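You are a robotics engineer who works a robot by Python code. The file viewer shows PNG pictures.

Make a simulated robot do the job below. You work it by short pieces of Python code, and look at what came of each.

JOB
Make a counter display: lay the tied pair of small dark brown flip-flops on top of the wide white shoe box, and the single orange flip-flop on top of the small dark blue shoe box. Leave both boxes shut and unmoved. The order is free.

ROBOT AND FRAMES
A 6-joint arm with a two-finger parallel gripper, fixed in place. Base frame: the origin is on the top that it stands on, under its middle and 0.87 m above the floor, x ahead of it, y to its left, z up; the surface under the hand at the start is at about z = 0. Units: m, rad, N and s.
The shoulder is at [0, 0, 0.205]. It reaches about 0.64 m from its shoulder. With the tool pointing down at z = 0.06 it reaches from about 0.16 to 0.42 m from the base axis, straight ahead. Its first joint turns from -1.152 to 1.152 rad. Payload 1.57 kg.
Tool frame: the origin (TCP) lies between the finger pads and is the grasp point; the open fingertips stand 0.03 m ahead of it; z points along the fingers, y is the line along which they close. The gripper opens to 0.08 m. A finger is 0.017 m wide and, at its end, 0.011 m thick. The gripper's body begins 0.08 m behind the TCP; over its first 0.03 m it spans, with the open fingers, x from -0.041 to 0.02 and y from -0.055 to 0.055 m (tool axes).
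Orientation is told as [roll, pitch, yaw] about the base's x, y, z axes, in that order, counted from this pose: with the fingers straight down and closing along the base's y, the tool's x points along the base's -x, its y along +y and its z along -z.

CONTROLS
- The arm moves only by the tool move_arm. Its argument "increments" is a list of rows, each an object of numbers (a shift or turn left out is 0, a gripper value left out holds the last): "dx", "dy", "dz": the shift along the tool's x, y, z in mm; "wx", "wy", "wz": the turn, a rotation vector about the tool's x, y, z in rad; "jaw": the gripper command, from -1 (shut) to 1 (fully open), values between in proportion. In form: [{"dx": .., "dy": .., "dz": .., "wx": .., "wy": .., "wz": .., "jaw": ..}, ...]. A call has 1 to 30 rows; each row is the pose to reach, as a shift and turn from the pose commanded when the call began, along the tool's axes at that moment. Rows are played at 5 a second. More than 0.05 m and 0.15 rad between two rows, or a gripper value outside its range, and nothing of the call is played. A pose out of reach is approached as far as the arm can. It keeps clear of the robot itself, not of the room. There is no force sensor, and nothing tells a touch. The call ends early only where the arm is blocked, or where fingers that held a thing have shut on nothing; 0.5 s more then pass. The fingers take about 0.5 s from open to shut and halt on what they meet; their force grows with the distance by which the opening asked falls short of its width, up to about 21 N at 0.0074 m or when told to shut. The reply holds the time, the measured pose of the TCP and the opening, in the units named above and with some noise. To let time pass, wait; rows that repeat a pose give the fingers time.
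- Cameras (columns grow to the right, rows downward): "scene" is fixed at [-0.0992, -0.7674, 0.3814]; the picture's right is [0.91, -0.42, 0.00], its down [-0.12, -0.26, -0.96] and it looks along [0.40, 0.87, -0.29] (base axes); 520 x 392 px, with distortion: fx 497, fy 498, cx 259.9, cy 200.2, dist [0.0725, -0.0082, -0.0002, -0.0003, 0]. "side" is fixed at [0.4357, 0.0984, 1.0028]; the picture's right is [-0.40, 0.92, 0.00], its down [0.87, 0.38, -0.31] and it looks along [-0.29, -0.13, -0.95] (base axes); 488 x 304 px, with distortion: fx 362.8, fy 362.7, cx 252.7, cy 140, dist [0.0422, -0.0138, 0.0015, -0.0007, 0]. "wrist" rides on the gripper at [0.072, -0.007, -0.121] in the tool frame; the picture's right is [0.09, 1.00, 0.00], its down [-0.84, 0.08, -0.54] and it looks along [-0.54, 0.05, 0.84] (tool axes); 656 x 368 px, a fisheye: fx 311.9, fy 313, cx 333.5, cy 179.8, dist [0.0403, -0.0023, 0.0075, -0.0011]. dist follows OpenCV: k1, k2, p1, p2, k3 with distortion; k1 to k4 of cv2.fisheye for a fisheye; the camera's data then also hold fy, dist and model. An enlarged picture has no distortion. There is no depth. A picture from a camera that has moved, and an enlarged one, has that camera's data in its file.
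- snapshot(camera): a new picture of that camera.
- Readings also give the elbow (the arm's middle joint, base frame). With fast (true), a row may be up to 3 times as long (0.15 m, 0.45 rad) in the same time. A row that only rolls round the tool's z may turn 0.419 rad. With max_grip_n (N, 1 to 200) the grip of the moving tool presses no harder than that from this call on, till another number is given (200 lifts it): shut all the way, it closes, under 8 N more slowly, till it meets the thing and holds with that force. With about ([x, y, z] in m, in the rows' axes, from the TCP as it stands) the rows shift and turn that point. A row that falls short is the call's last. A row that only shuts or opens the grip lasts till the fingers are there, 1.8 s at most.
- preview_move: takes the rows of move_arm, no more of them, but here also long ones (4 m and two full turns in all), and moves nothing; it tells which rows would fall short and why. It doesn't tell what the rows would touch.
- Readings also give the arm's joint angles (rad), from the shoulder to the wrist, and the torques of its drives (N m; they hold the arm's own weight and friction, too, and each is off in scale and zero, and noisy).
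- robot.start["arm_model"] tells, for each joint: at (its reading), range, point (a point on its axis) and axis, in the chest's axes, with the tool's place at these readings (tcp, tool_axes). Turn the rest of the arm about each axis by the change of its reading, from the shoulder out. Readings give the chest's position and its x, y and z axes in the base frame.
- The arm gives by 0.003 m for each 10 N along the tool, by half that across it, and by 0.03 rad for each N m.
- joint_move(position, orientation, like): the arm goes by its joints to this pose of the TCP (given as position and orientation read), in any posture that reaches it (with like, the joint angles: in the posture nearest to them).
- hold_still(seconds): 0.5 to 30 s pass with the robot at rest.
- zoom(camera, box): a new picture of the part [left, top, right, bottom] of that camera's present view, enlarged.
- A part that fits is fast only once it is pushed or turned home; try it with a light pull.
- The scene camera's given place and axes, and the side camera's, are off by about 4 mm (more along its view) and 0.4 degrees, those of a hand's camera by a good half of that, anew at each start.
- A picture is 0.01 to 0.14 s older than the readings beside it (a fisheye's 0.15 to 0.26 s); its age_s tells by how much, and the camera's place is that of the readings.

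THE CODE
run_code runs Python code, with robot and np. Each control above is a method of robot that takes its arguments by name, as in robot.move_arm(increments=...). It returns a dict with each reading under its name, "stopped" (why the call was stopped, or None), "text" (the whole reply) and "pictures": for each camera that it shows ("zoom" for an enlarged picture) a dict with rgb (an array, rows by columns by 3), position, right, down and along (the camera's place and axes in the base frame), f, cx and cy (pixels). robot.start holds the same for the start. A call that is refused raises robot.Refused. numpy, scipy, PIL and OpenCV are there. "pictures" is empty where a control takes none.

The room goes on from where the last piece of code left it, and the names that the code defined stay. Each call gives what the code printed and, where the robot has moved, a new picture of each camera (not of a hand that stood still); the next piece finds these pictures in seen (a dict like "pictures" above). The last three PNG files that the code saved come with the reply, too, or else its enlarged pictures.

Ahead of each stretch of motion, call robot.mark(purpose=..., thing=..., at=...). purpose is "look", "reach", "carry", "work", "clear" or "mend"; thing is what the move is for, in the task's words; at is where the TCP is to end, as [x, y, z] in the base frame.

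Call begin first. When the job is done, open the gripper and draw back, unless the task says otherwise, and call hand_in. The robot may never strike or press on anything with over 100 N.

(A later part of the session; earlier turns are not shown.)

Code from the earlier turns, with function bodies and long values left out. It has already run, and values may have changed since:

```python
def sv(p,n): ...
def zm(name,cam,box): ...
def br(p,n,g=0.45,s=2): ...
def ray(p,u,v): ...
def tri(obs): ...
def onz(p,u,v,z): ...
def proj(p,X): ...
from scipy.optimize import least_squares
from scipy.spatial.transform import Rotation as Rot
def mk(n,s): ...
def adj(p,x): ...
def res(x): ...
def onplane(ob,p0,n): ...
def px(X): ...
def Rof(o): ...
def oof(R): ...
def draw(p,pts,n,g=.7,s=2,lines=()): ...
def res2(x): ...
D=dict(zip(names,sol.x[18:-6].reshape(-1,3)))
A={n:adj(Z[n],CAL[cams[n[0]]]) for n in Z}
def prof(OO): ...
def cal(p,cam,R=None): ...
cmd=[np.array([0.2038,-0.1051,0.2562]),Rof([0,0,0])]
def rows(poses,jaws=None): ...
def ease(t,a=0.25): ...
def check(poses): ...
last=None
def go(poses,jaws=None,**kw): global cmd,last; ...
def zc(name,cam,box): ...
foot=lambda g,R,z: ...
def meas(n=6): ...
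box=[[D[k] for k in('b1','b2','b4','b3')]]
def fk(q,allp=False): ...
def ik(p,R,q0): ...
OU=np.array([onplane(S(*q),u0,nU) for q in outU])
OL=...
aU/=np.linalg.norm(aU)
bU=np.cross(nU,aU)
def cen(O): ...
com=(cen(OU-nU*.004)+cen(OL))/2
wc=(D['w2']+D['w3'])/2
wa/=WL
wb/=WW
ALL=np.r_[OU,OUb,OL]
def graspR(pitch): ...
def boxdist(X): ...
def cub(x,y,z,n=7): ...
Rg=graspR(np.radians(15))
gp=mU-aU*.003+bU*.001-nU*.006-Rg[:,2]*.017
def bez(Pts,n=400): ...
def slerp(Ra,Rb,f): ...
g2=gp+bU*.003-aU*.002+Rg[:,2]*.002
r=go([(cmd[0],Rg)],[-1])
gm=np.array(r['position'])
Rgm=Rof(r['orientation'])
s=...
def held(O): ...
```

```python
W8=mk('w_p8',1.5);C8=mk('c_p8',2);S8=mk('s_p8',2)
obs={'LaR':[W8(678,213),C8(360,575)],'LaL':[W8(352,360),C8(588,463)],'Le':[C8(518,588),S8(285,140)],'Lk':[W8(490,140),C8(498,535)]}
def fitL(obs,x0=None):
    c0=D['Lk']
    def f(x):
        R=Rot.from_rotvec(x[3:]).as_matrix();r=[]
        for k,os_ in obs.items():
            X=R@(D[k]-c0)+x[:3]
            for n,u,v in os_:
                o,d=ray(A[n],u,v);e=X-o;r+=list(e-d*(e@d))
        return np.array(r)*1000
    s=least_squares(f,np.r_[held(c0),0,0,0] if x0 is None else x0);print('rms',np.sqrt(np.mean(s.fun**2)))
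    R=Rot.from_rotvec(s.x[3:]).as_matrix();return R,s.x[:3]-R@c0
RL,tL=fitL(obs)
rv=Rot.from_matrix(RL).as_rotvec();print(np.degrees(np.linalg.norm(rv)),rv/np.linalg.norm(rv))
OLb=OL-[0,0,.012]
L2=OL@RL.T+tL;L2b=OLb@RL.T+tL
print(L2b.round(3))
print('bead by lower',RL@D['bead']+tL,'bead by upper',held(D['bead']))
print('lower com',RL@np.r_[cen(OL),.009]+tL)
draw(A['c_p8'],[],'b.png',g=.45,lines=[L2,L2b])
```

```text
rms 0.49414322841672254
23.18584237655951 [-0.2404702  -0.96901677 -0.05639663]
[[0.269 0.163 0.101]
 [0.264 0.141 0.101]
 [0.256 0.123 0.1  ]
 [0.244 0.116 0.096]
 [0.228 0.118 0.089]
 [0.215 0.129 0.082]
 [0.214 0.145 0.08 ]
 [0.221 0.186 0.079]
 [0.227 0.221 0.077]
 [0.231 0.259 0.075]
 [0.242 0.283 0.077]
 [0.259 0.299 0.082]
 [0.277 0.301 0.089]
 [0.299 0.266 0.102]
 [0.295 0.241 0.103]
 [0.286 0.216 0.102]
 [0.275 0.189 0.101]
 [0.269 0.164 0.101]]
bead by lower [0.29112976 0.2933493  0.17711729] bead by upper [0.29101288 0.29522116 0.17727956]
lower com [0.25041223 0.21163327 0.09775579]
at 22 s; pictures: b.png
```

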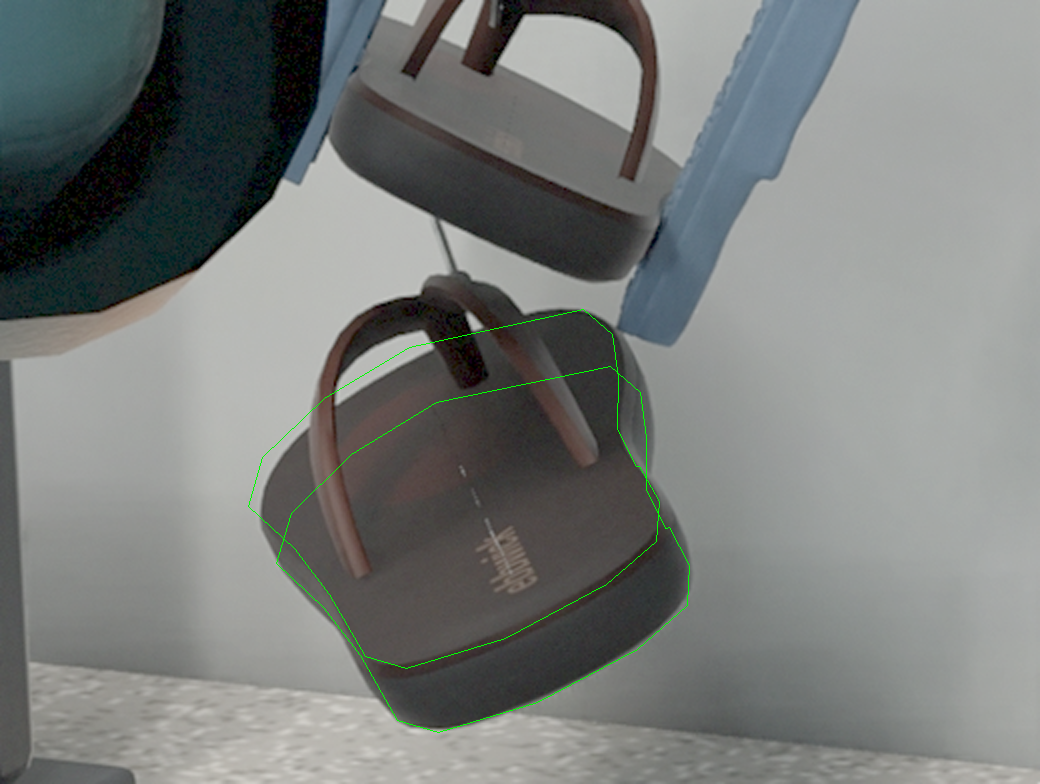

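```python
print('wall',onz(A['s_wb'],385,304,0),onz(A['s_wb'],487,260,0),onz(A['s_pair2'],487,266,0))
sc=cal(robot.start['pictures']['scene'],'scene');sd=cal(robot.start['pictures']['side'],'side')
print('fan edge',tri([(sc,427,125),(sd,138,266)]))
hax=rv/np.linalg.norm(rv);TH=np.linalg.norm(rv)
def swing(O,t): return (O-D['bead'])@Rot.from_rotvec(hax*t).as_matrix().T+D['bead']
psi=np.radians(-75);Rz=Rot.from_euler('z',psi).as_matrix()
Q=(ALL-gm)@Rz.T
ca=((Q@wa).max()+(Q@wa).min())/2;cb=((Q@wb).max()+(Q@wb).min())/2
pf=wc-ca*wa-cb*wb;pf[2]=wc[2]+gm[2];Rf=Rz@Rg
print('final',pf,'com',(np.r_[com,0]-gm)@Rz.T+pf)
cp=np.array([.205,.255,.001])
def arc(t): return pf+Rz@(cp-swing(cp,t))
for t in np.linspace(TH,0,6):print(round(t,3),arc(t).round(4))
s=cmd[0].copy();top=arc(TH)+[0,0,.008]
B=bez([s,s+[0,-.025,.045],[.35,.13,.205],top+[-.005,.01,.035],top])
N=18
tr=[(B(float(ease(i/N,.3))),Rot.from_euler('z',psi*float(ease(i/(N-1),.3))).as_matrix()@Rg) for i in range(1,N+1)]
q=last['joint angles'];LH=(swing(np.r_[OL,OLb],TH)-gm)@Rgm;UH=(OU-gm)@Rgm
for p,R in tr+[(pf,Rf),(pf-Rf[:,2]*.06,Rf),(pf-Rf[:,2]*.11,Rf)]:
    q,e=ik(p,R,q);print(p.round(3),q.round(2),round(e,4),boxdist(LH@R.T+p).min().round(3),((UH@R.T+p)@[.707,.707,0]).max().round(3))
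print(check(tr))
print(robot.preview_move(increments=rows(tr+[(pf,Rf),(pf-Rf[:,2]*.06,Rf),(pf-Rf[:,2]*.11,Rf)]))['text'])
```

```text
wall [0.4909 0.2158 0.    ] [0.4036 0.3037 0.    ] [0.2642 0.4453 0.    ]
fan edge (array([ 0.5312, -0.1001,  0.2562]), [1.2, 1.2])
final [ 0.40463326 -0.00610452  0.13983669] com [0.41546642 0.01513527 0.07833669]
0.405 [0.4026 0.0278 0.1653]
0.324 [0.4029 0.0203 0.1614]
0.243 [0.4033 0.013  0.1568]
0.162 [0.4037 0.0062 0.1517]
0.081 [ 4.042e-01 -2.000e-04  1.460e-01]
0.0 [ 0.4046 -0.0061  0.1398]
[0.27  0.222 0.165] [-0.52  0.79  0.    0.77  0.46  1.7  -0.55] 0.0 0.065 0.466
[0.27  0.219 0.169] [-0.51  0.76  0.    0.79  0.46  1.69 -0.53] 0.0 0.068 0.465
[0.273 0.213 0.176] [-0.49  0.73  0.    0.82  0.47  1.69 -0.5 ] 0.0 0.071 0.465
[0.278 0.204 0.183] [-0.46  0.7   0.    0.85  0.47  1.68 -0.46] 0.0 0.072 0.465
[0.287 0.191 0.19 ] [-0.41  0.67  0.    0.86  0.47  1.66 -0.41] 0.0 0.072 0.465
[0.299 0.176 0.195] [-0.35  0.65  0.    0.87  0.47  1.65 -0.36] 0.0 0.064 0.465
[0.312 0.16  0.199] [-0.3   0.64  0.    0.87  0.47  1.63 -0.3 ] 0.0 0.06 0.464
[0.324 0.144 0.201] [-0.24  0.63  0.    0.87  0.47  1.61 -0.25] 0.0 0.057 0.461
[0.337 0.128 0.202] [-0.19  0.63  0.    0.87  0.47  1.59 -0.2 ] 0.0 0.041 0.456
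[0.349 0.112 0.202] [-0.14  0.64  0.    0.86  0.47  1.56 -0.14] 0.0 0.035 0.45
[0.361 0.095 0.201] [-0.1   0.64  0.    0.86  0.46  1.53 -0.08] 0.0 0.034 0.442
[0.372 0.078 0.199] [-0.06  0.65  0.    0.85  0.45  1.5  -0.02] 0.0 0.032 0.432
[0.383 0.062 0.196] [-0.02  0.66  0.    0.84  0.45  1.47  0.02] 0.0 0.029 0.423
[0.392 0.048 0.192] [0.02 0.68 0.   0.84 0.44 1.44 0.06] 0.0 0.024 0.414
[0.397 0.037 0.186] [0.04 0.69 0.   0.85 0.44 1.41 0.08] 0.0 0.019 0.407
[0.401 0.031 0.18 ] [0.05 0.7  0.   0.87 0.43 1.38 0.09] 0.0 0.012 0.403
[0.402 0.028 0.175] [0.06 0.7  0.   0.88 0.43 1.36 0.08] 0.0 0.008 0.401
[0.403 0.028 0.173] [0.06 0.71 0.   0.89 0.44 1.35 0.08] 0.0 0.006 0.401
[ 0.405 -0.006  0.14 ] [ 0.15  0.77  0.    0.93  0.46  1.29 -0.06] 0.0 0.0 0.378
[ 0.391 -0.03   0.193] [ 0.22  0.74  0.    0.72  0.45  1.54 -0.01] 0.0 0.026 0.352
[ 0.38  -0.05   0.238] [0.29 0.91 0.   0.13 0.5  1.95 0.13] 0.0007 0.07 0.33
[0.0204 0.11  ]
every row is in reach
at 22 s; pictures: scene, wrist, side
```

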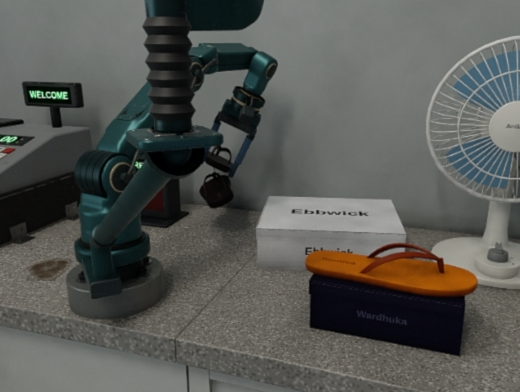

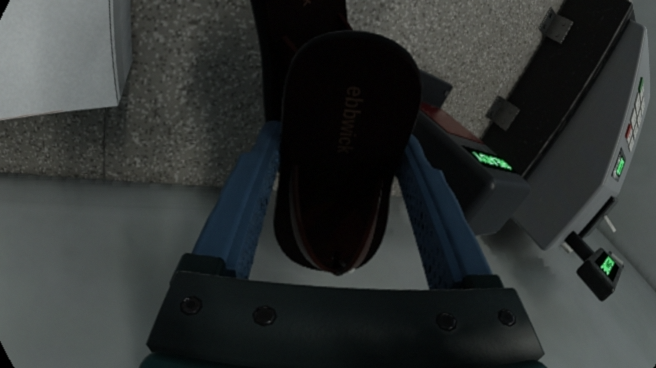

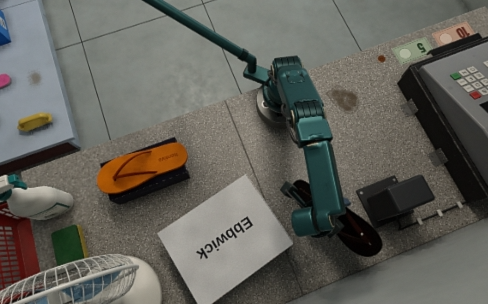

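```python
robot.mark(purpose='carry',thing='the tied pair of small dark brown flip-flops',at=[float(t) for t in pf])
go(tr)
wbox=[D[k] for k in('w1','w2','w4','w3')]
zc('w_p9','wrist',[230,0,390,130]);zc('c_p9','scene',[255,130,410,245]);zc('s_p9','side',[150,168,300,304])
Ls=[held(swing(OL,TH)),held(swing(OLb,TH))]
draw(A['w_p9'],[held(swing(D[k],TH)) for k in('LaR','LaL','Lk')],'a.png',g=.45,s=1.5);draw(A['c_p9'],[],'b.png',g=.55,lines=Ls+[wbox]);draw(A['s_p9'],[],'c.png',g=.6,lines=[wbox])
```

```text
steps [0.0204 0.11  ]
time: 26.0
position: [0.403, 0.0269, 0.1727]
orientation: [0.453, -0.147, -0.223]
width: 0.0585
joint angles: [0.058, 0.7, 0.0, 0.904, 0.435, 1.339, 0.072]
joint torques: [0.0, -7.13, -0.02, -2.97, 0.03, -0.22, -0.03]
elbow: [0.165, -0.0074, 0.3657]
joints allow a turn about the tool's z of: [2.793, -2.967]
chest position: [-0.0007, 0.0, 0.2046]
chest axes: [[1.0, 0.0, 0.0], [0.0, 1.0, 0.0], [0.0, 0.0, 1.0]]
cmd [0.4026 0.0278 0.1733] [ 0.454 -0.141 -0.222] stopped None
at 26 s; pictures: scene, wrist, side, a.png, b.png, c.png
```

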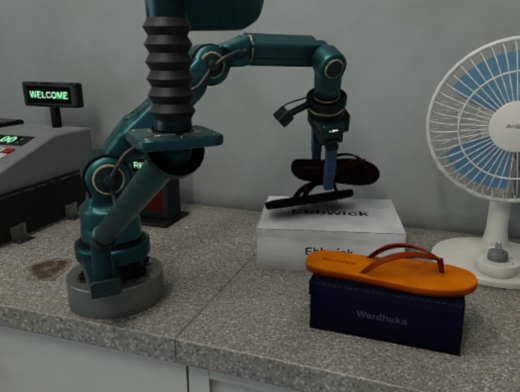

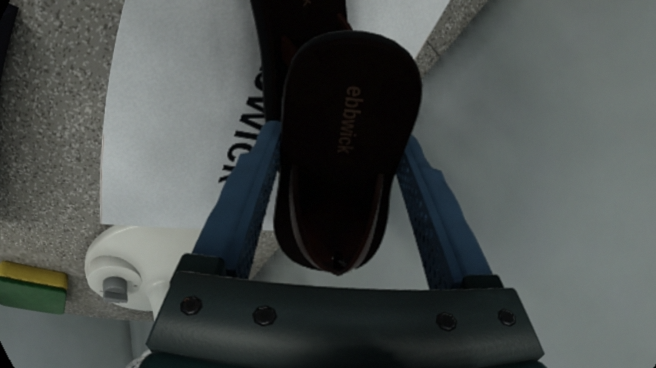

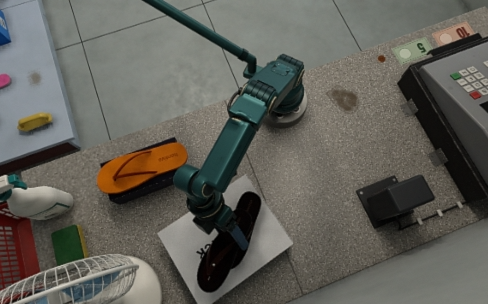

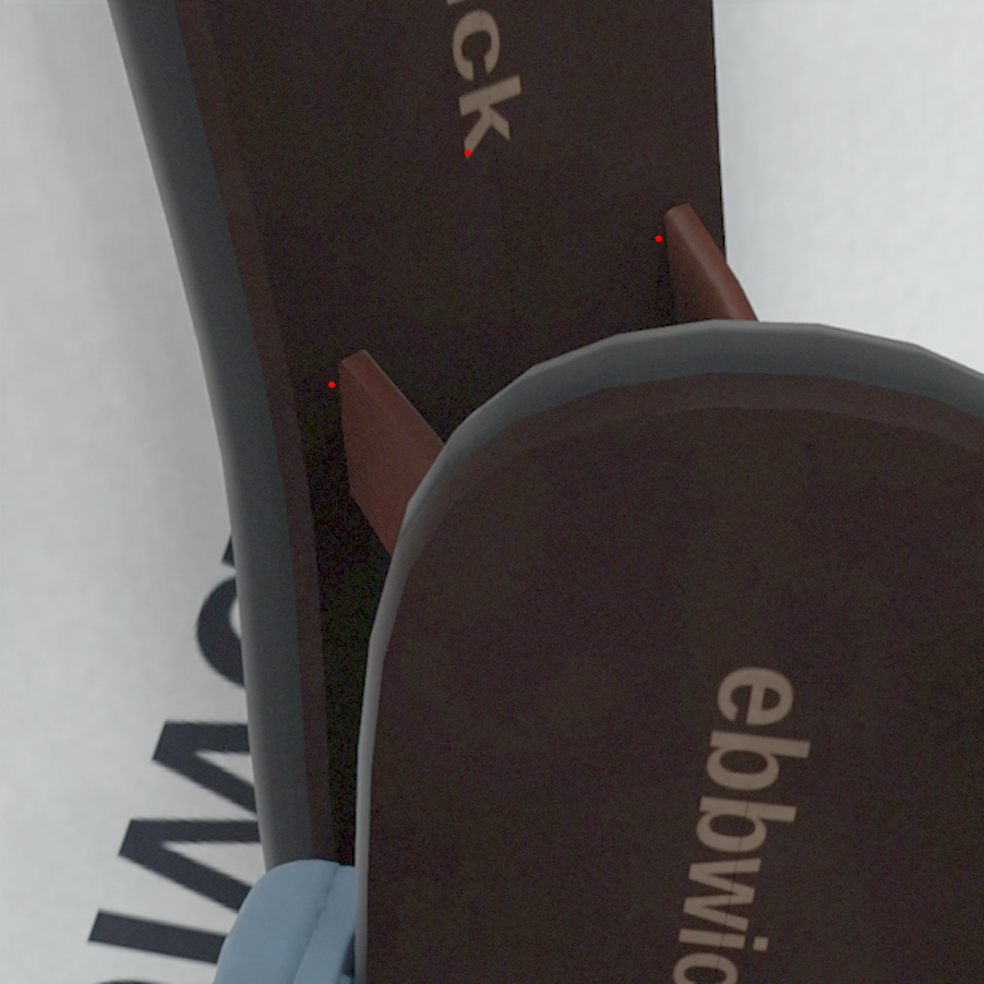

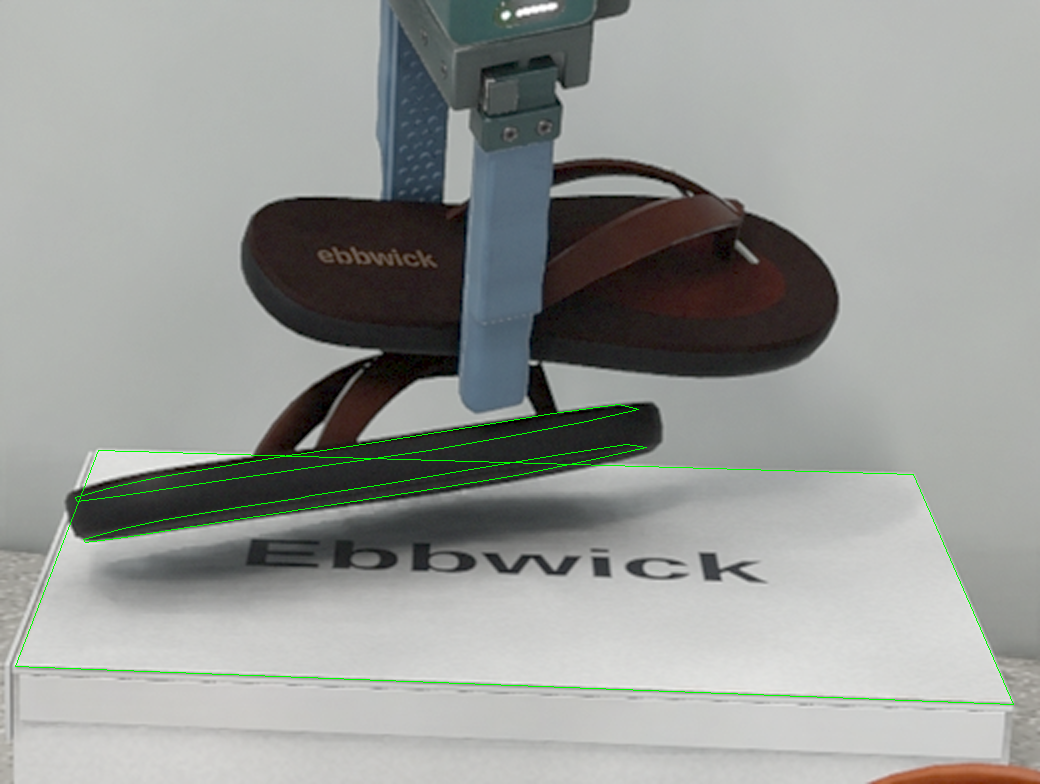

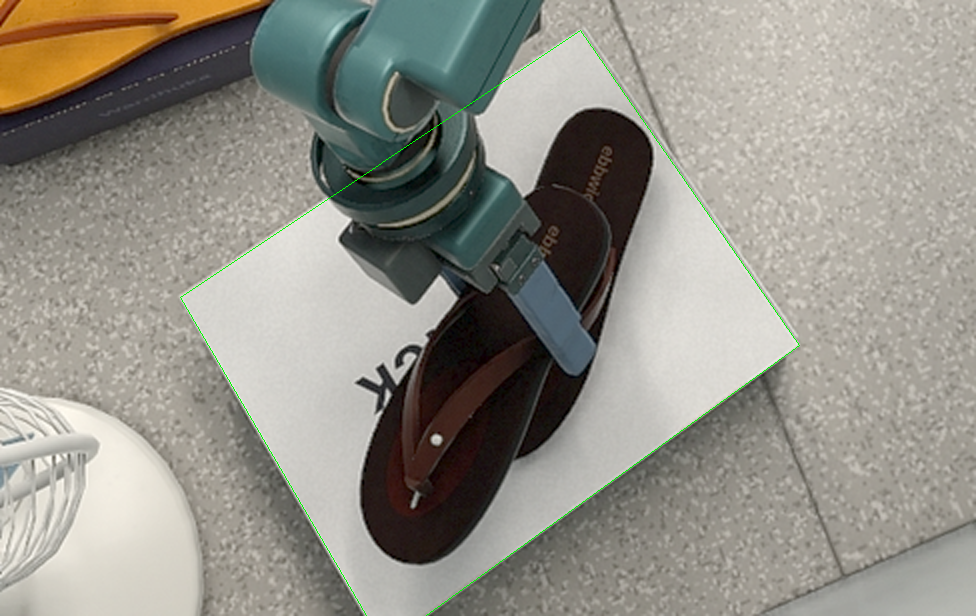

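```python
sh=wa*.002
ps=[(arc(TH)+sh*.5+[0,0,.005],Rf),(arc(TH)+sh+[0,0,.0015],Rf)]+[(arc(TH*f)+sh+[0,0,.0007],Rf) for f in(.9,.78,.66,.55)]
go(ps)
zc('w_p10','wrist',[230,0,430,130]);zc('c_p10','scene',[255,130,410,245]);zc('s_p10','side',[150,168,300,304])
t=TH*.55;Ls=[held(swing(OL,t)),held(swing(OLb,t))]
draw(A['w_p10'],[held(swing(D[k],t)) for k in('LaR','LaL','Lk')],'a.png',g=.45,s=1.5);draw(A['c_p10'],[],'b.png',g=.55,lines=Ls+[wbox]);draw(A['s_p10'],[],'c.png',g=.6,lines=[wbox])
```

```text
steps [0.0051 0.    ]
time: 27.8
position: [0.4055, 0.0111, 0.1578]
orientation: [0.457, -0.142, -0.222]
width: 0.0585
joint angles: [0.11, 0.745, 0.0, 0.901, 0.45, 1.33, 0.007]
joint torques: [0.25, -7.49, -0.09, -2.9, -0.01, -0.19, -0.04]
elbow: [0.1708, -0.0162, 0.3581]
joints allow a turn about the tool's z of: [2.967, -2.967]
chest position: [-0.0007, 0.0, 0.2046]
chest axes: [[1.0, 0.0, 0.0], [0.0, 1.0, 0.0], [0.0, 0.0, 1.0]]
cmd [0.4051 0.0102 0.1563] [ 0.454 -0.141 -0.222] stopped None
at 28 s; pictures: scene, wrist, side, a.png, b.png, c.png
```

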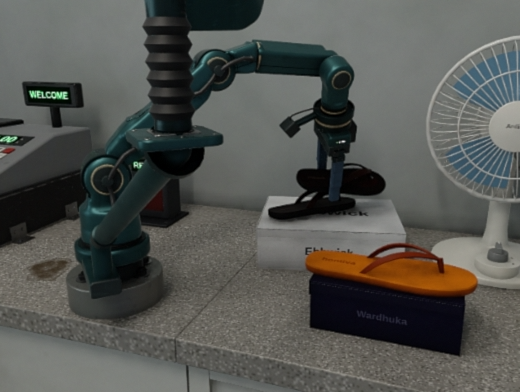

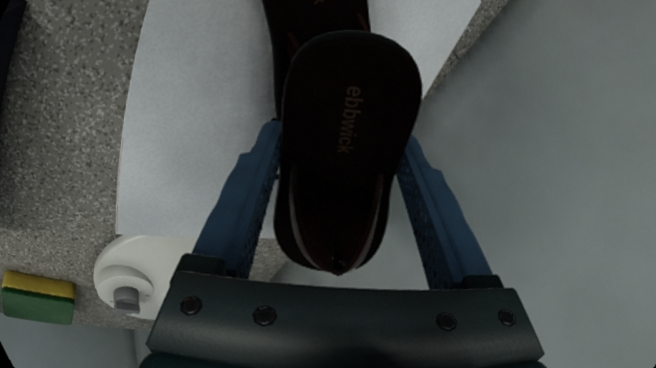

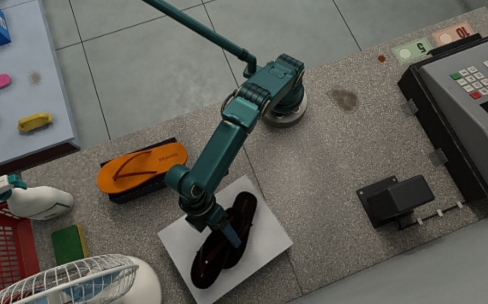

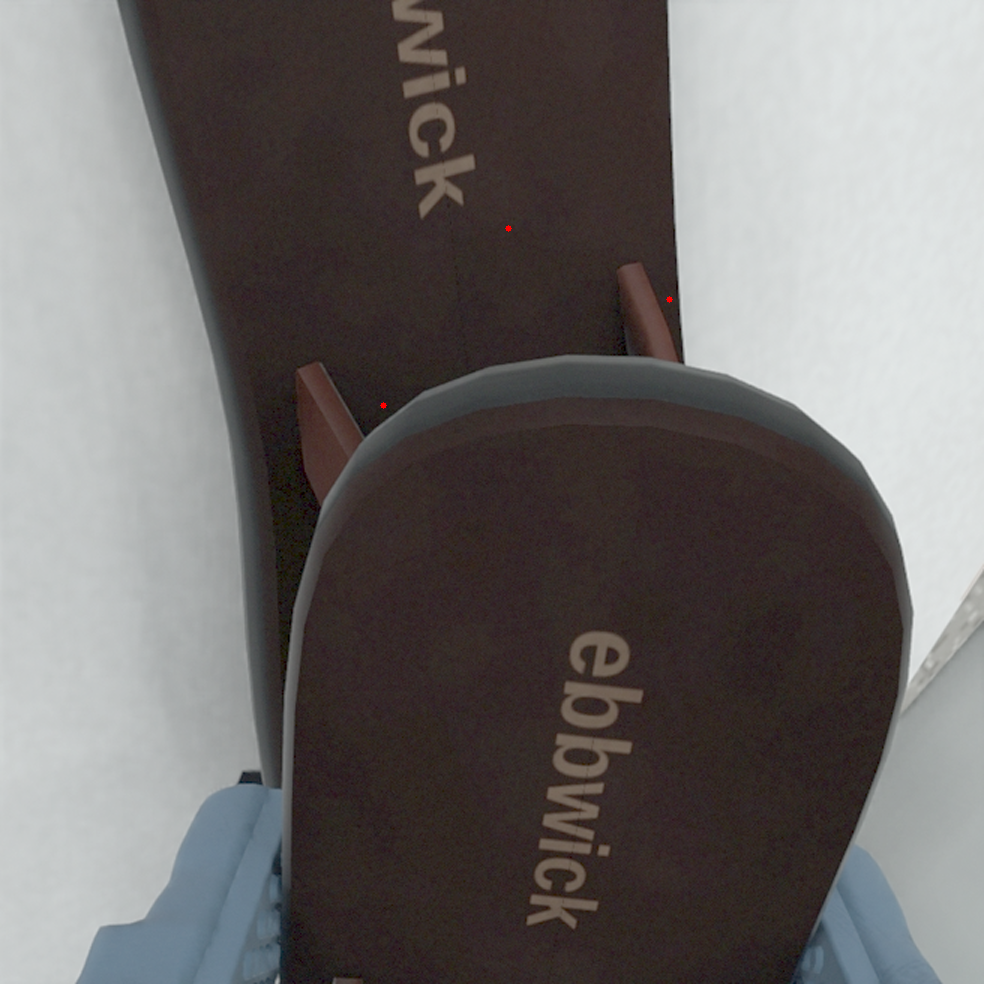

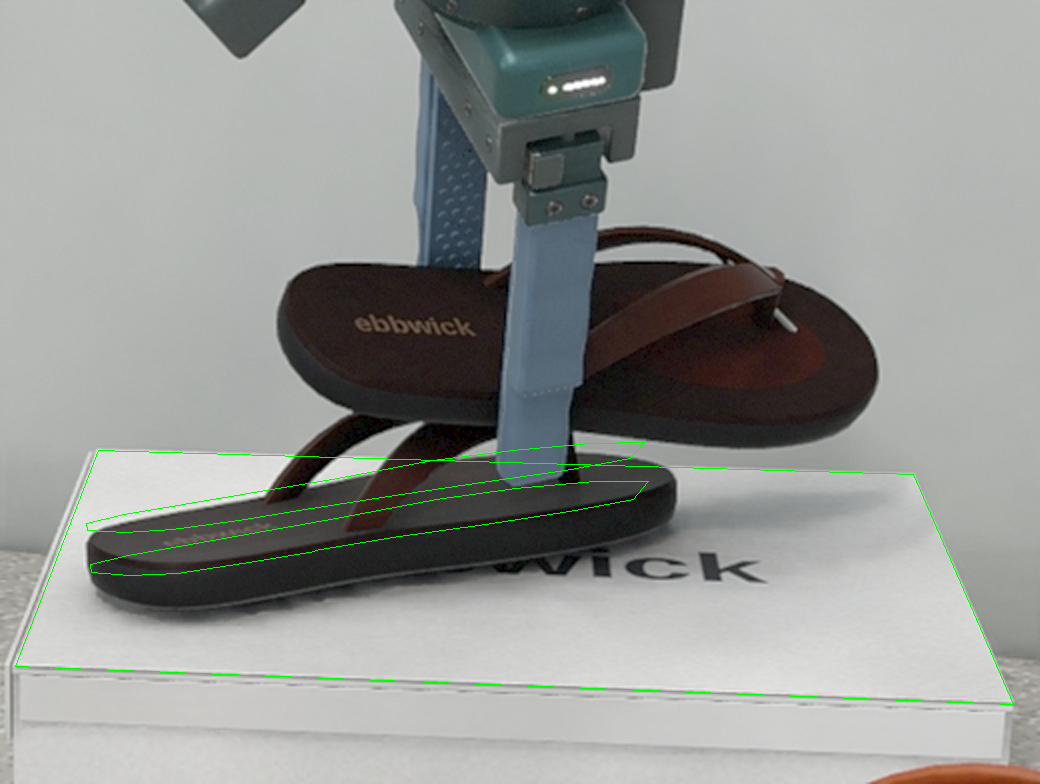

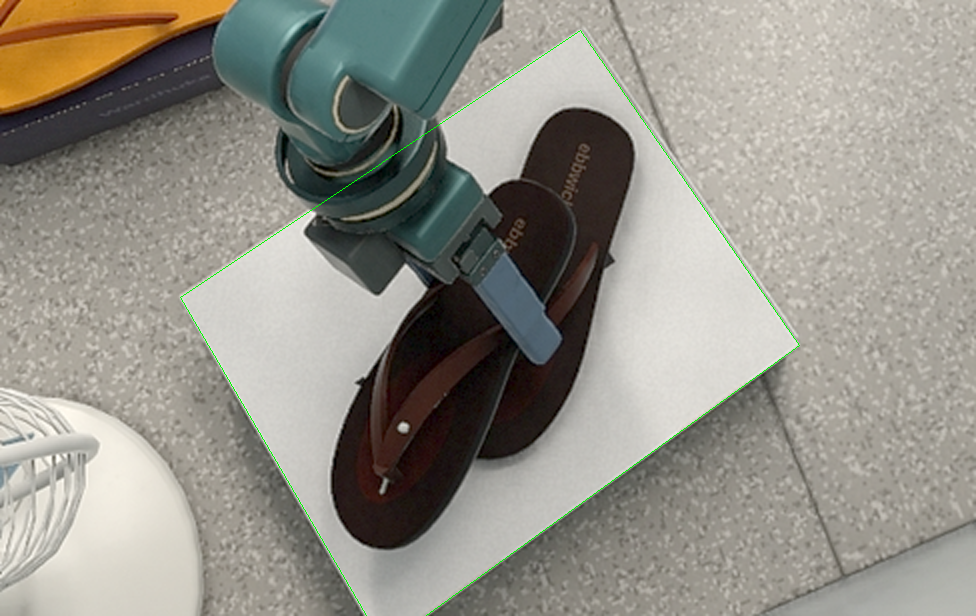

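```python
W8=mk('w_p10',1.5);C8=mk('c_p10',2);S8=mk('s_p10',2)
obs={'LaR':[W8(628,270),C8(272,500),S8(597,246)],'LaL':[W8(307,372),C8(352,531)],'Le':[C8(172,543),S8(584,148)],'Lk':[W8(443,203),C8(266,526)]}
RL,tL=fitL(obs)
Rh=Rof(last['orientation'])@Rgm.T
rv2=Rot.from_matrix(Rh.T@RL).as_rotvec();print(np.degrees(np.linalg.norm(rv2)),np.degrees(rv2),np.degrees(rv))
L2=OL@RL.T+tL;L2b=OLb@RL.T+tL
print(L2b.round(3));print('normal',RL[:,2])
print('bead by lower',RL@D['bead']+tL,'bead by upper',held(D['bead']))
print('bead seen',onz(A['s_p10'],201.5,213.5,held(D['bead'])[2]))
draw(A['c_p10'],[],'b.png',g=.55,lines=[L2,L2b,held(OU)])
```

```text
rms 0.7427225924045238
3.1090647032501293 [-1.4640973  -2.62500668  0.79501091] [ -5.57550411 -22.46747013  -1.30760335]
[[0.346 0.003 0.085]
 [0.323 0.001 0.085]
 [0.304 0.003 0.085]
 [0.294 0.013 0.084]
 [0.29  0.031 0.084]
 [0.297 0.048 0.083]
 [0.312 0.054 0.082]
 [0.353 0.059 0.082]
 [0.388 0.065 0.081]
 [0.426 0.073 0.081]
 [0.452 0.069 0.081]
 [0.472 0.056 0.081]
 [0.48  0.039 0.082]
 [0.453 0.005 0.084]
 [0.429 0.001 0.084]
 [0.401 0.002 0.084]
 [0.372 0.005 0.084]
 [0.347 0.003 0.085]]
normal [0.00816539 0.04683689 0.99886918]
bead by lower [ 0.47906584 -0.00670804  0.15857872] bead by upper [0.47875264 0.00810338 0.17116139]
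bead seen [0.477  0.0082 0.1712]
at 28 s; pictures: b.png
```

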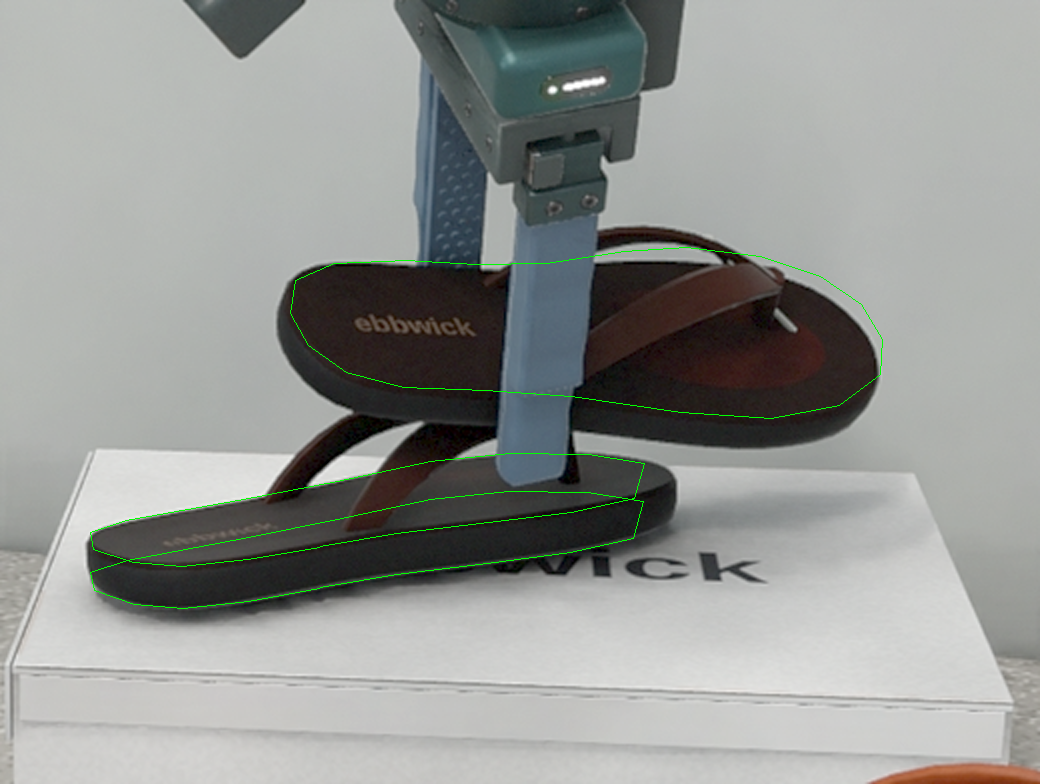

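```python
ps=[(arc(TH*f)+sh*.5+[0,0,dz],Rf) for f,dz in((.45,.0005),(.32,.0003),(.19,0),(.07,-.0003),(0,-.0006))]
go(ps)
zc('w_p11','wrist',[200,20,480,280]);zc('c_p11','scene',[255,130,410,245]);zc('s_p11','side',[150,168,300,304])
Ls=[held(OL),held(OLb)]
draw(A['w_p11'],[held(D[k]) for k in('LaR','LaL','Lk')],'a.png',g=.45,s=1.5);draw(A['c_p11'],[],'b.png',g=.55,lines=Ls+[wbox]);draw(A['s_p11'],[],'c.png',g=.6,lines=[wbox,Ls[0]])
```

```text
steps [0.0058 0.    ]
time: 29.1
position: [0.4057, -0.0058, 0.1399]
orientation: [0.454, -0.142, -0.222]
width: 0.0585
joint angles: [0.154, 0.771, 0.0, 0.93, 0.464, 1.295, -0.059]
joint torques: [0.11, -5.08, -0.13, -2.74, -0.12, -0.06, -0.03]
elbow: [0.1738, -0.0255, 0.3526]
joints allow a turn about the tool's z of: [2.967, -2.793]
chest position: [-0.0007, 0.0, 0.2046]
chest axes: [[1.0, 0.0, 0.0], [0.0, 1.0, 0.0], [0.0, 0.0, 1.0]]
cmd [ 0.4055 -0.0066  0.1392] [ 0.454 -0.141 -0.222] stopped None
at 29 s; pictures: scene, wrist, side, a.png, b.png, c.png
```

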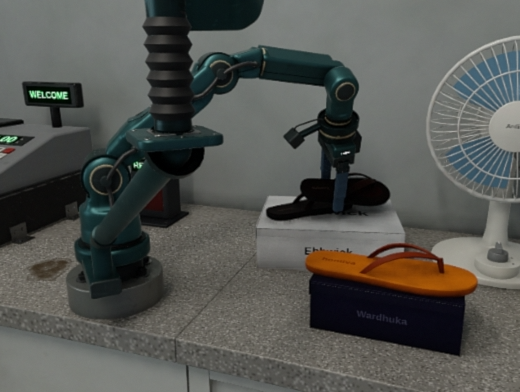

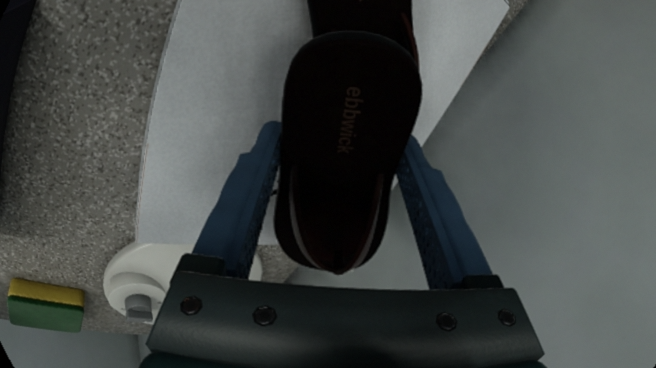

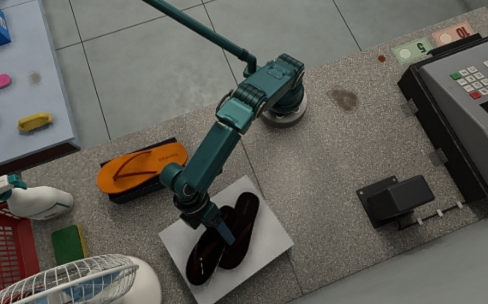

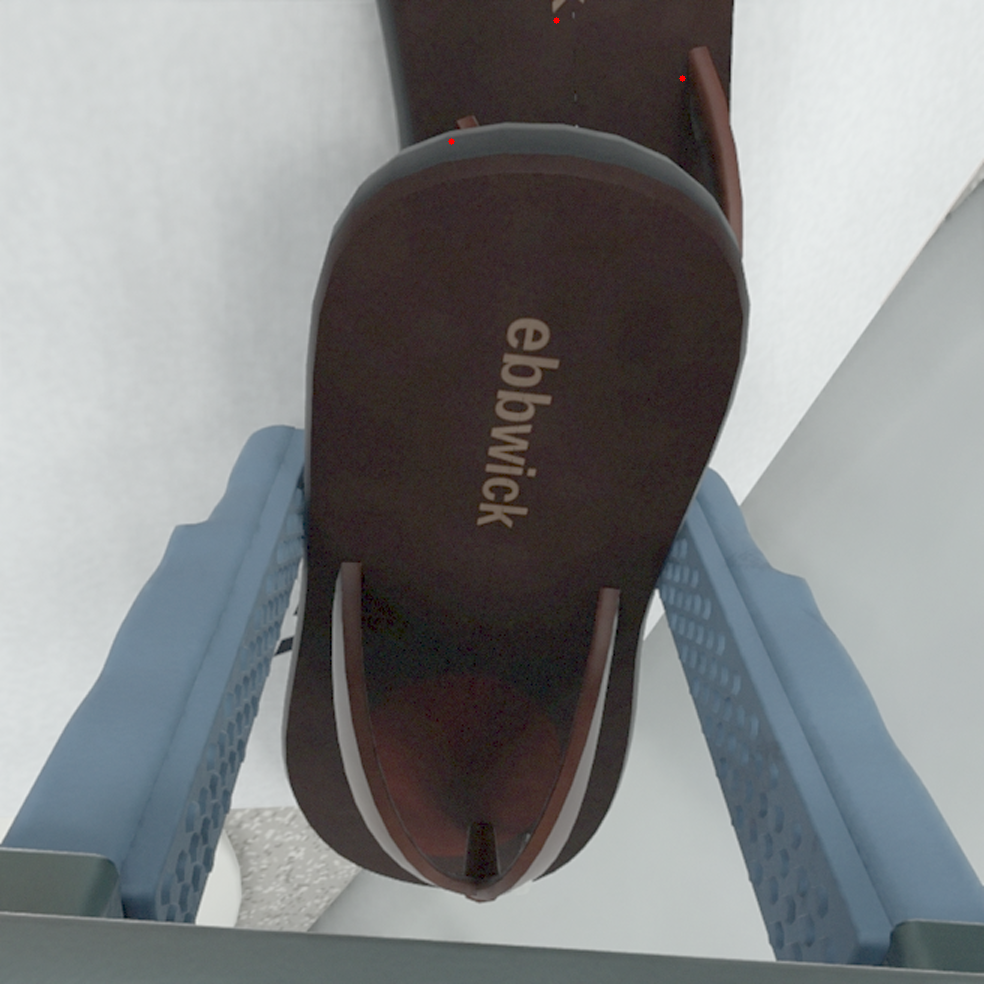

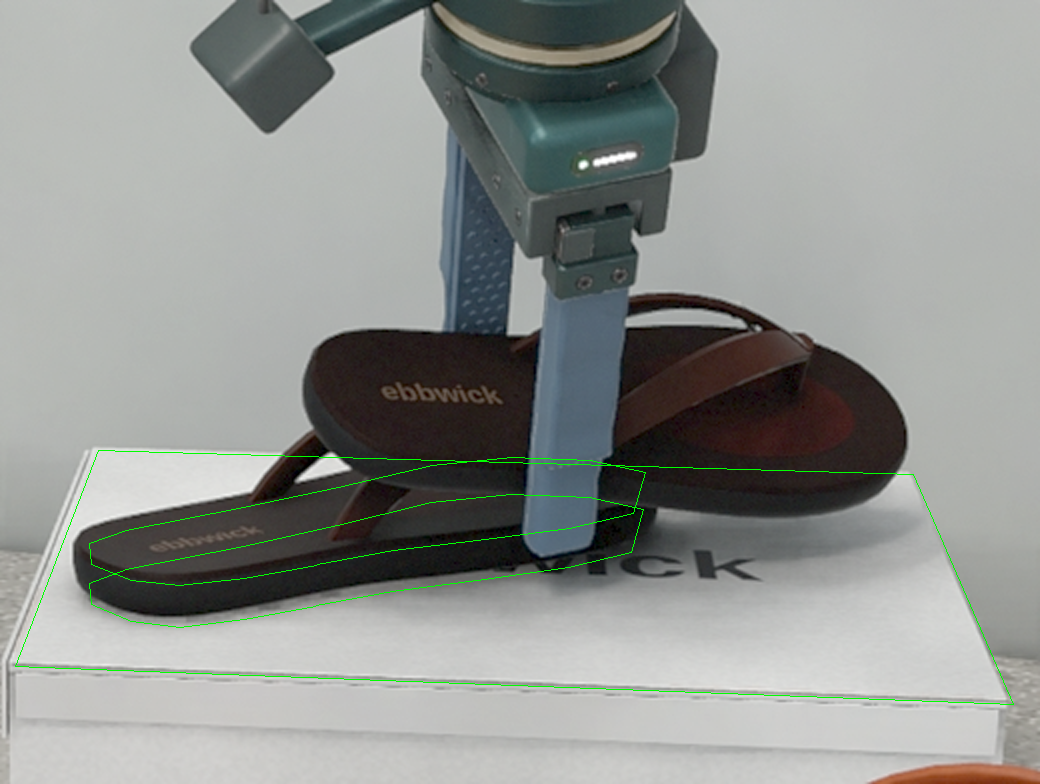

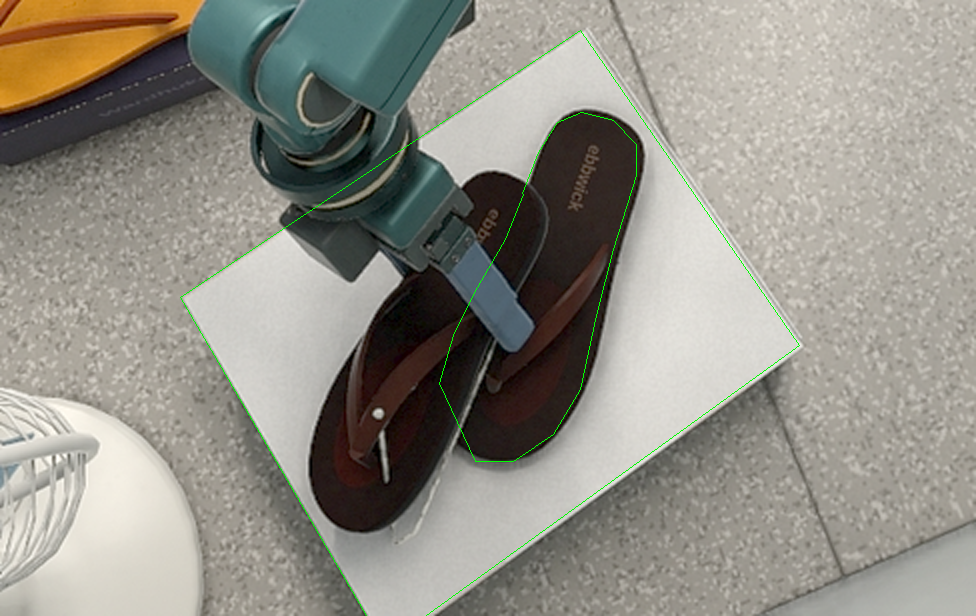

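```python
endp=cmd[0]-Rf[:,2]*.085+np.array([-.045,.0,.015])
robot.mark(purpose='clear',thing='the tied pair of small dark brown flip-flops',at=[float(t) for t in endp])
go([(cmd[0],Rf)],[1])
zc('w_p12','wrist',[200,20,480,280]);zc('c_p12','scene',[255,130,410,245]);zc('s_p12','side',[150,168,300,304])
draw(A['w_p12'],[],'a.png',g=.45,s=1.5);draw(A['c_p12'],[],'b.png',g=.55,lines=[wbox]);draw(A['s_p12'],[],'c.png',g=.6,lines=[wbox])
```

```text
steps [0 0]
time: 29.6
position: [0.4043, -0.0053, 0.139]
orientation: [0.454, -0.142, -0.222]
width: 0.0798
joint angles: [0.154, 0.773, 0.0, 0.939, 0.464, 1.286, -0.065]
joint torques: [-0.09, -6.61, 0.04, -2.97, 0.0, -0.01, 0.01]
elbow: [0.1738, -0.0255, 0.3526]
joints allow a turn about the tool's z of: [2.967, -2.793]
chest position: [-0.0007, 0.0, 0.2046]
chest axes: [[1.0, 0.0, 0.0], [0.0, 1.0, 0.0], [0.0, 0.0, 1.0]]
cmd [ 0.4055 -0.0066  0.1392] [ 0.454 -0.141 -0.222] stopped None
at 30 s; pictures: scene, wrist, side, a.png, b.png, c.png
```

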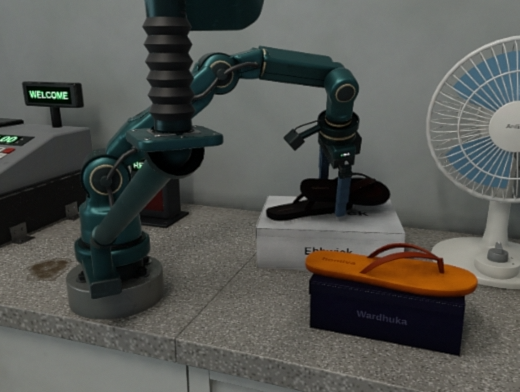

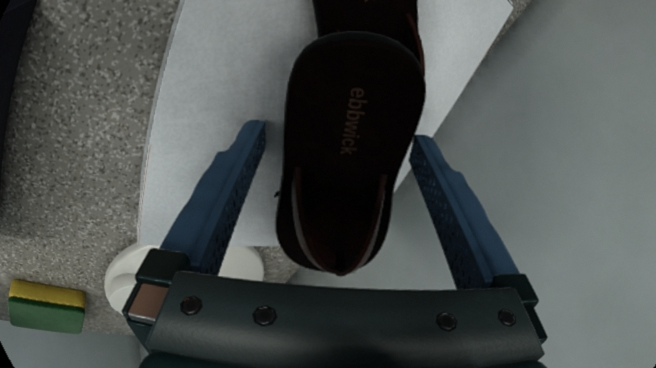

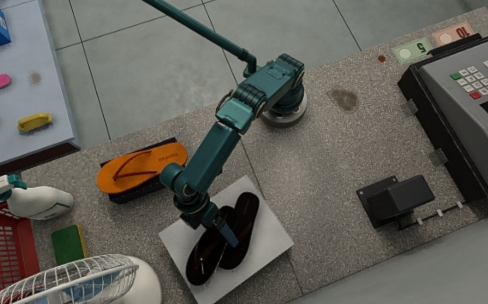

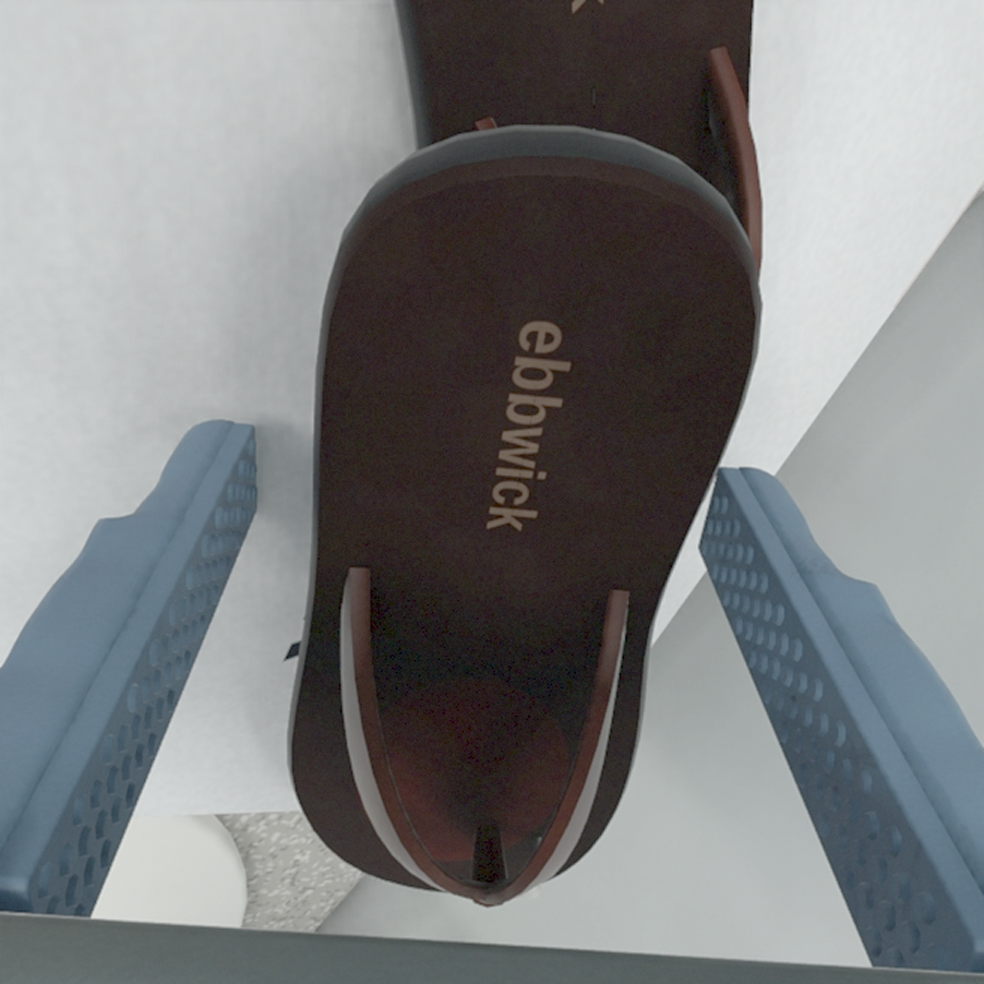

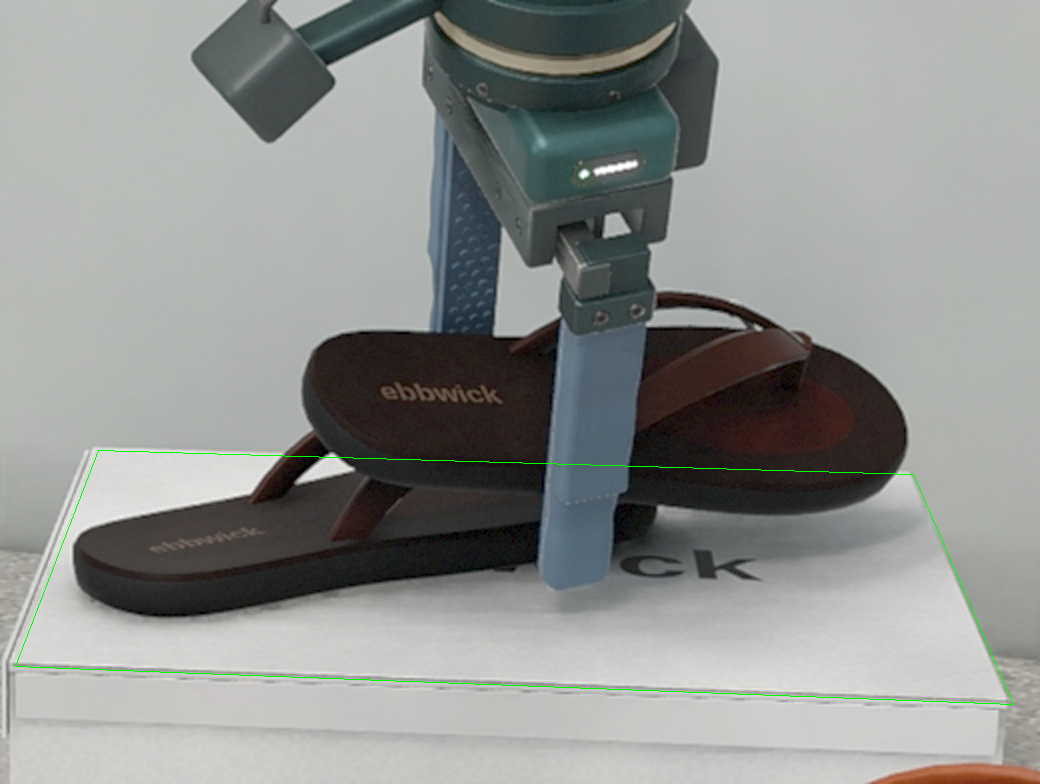

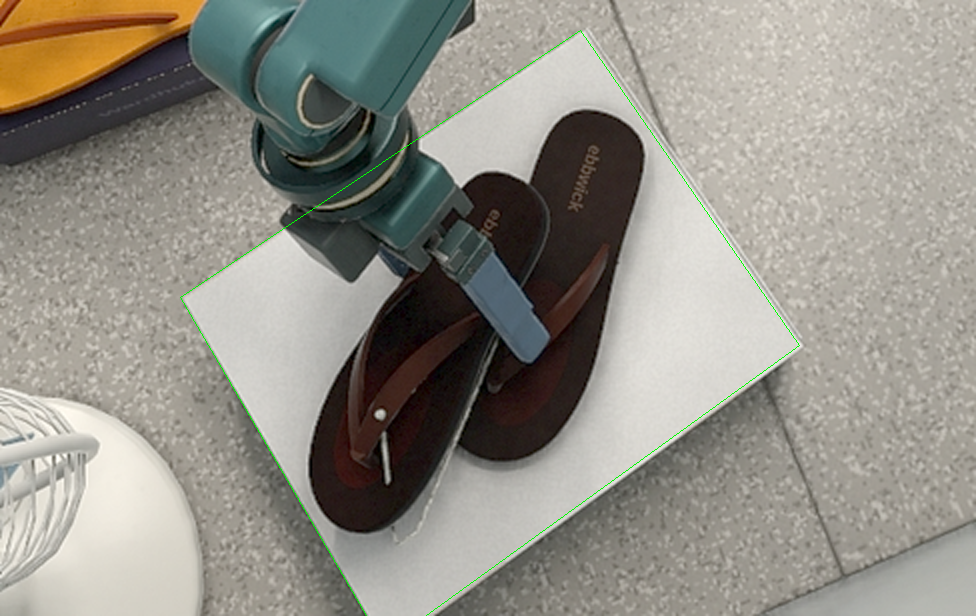

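```python
s=cmd[0].copy();zt=Rf[:,2]
endp=s-zt*.085+np.array([-.065,-.005,.022])
B=bez([s,s-zt*.06+Rf[:,1]*.002,s-zt*.085,endp])
N=9
ps=[(B(float(ease(i/N,.3))),Rf) for i in range(1,N+1)]
for p,R in ps:print((Rf.T@(p-s)).round(3))
pv=robot.preview_move(increments=rows(ps))['text'];print(pv);assert 'every row' in pv
robot.mark(purpose='clear',thing='the tied pair of small dark brown flip-flops',at=[float(t) for t in endp])
go(ps)
zc('c_e','scene',[245,160,490,365]);zc('s_e','side',[150,168,300,304]);zc('s_e2','side',[85,120,210,215])
draw(A['c_e'],[],'a.png',g=.6,lines=[wbox]+box);draw(A['s_e'],[],'b.png',g=.6,lines=[wbox]);draw(A['s_e2'],[],'c.png',g=.6,lines=box)
```

```text
[ 0.     0.    -0.004]
[ 0.     0.    -0.017]
[ 0.001  0.001 -0.038]
[ 0.004  0.001 -0.06 ]
[ 0.013 -0.    -0.081]
[ 0.028 -0.002 -0.099]
[ 0.044 -0.003 -0.112]
[ 0.055 -0.004 -0.119]
[ 0.059 -0.004 -0.121]
every row is in reach
steps [0.0229 0.    ]
time: 32.0
position: [0.322, -0.0455, 0.2366]
orientation: [0.454, -0.142, -0.222]
width: 0.0798
joint angles: [0.326, 0.405, 0.0, 1.075, 0.468, 1.571, -0.113]
joint torques: [-0.08, -4.58, -0.12, -3.08, -0.04, 0.05, 0.06]
elbow: [0.1057, -0.0385, 0.4042]
joints allow a turn about the tool's z of: [2.967, -2.793]
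chest position: [-0.0007, 0.0, 0.2046]
chest axes: [[1.0, 0.0, 0.0], [0.0, 1.0, 0.0], [0.0, 0.0, 1.0]]
cmd [ 0.3218 -0.0456  0.2369] [ 0.454 -0.141 -0.222] stopped None
at 32 s; pictures: scene, wrist, side, a.png, b.png, c.png
```

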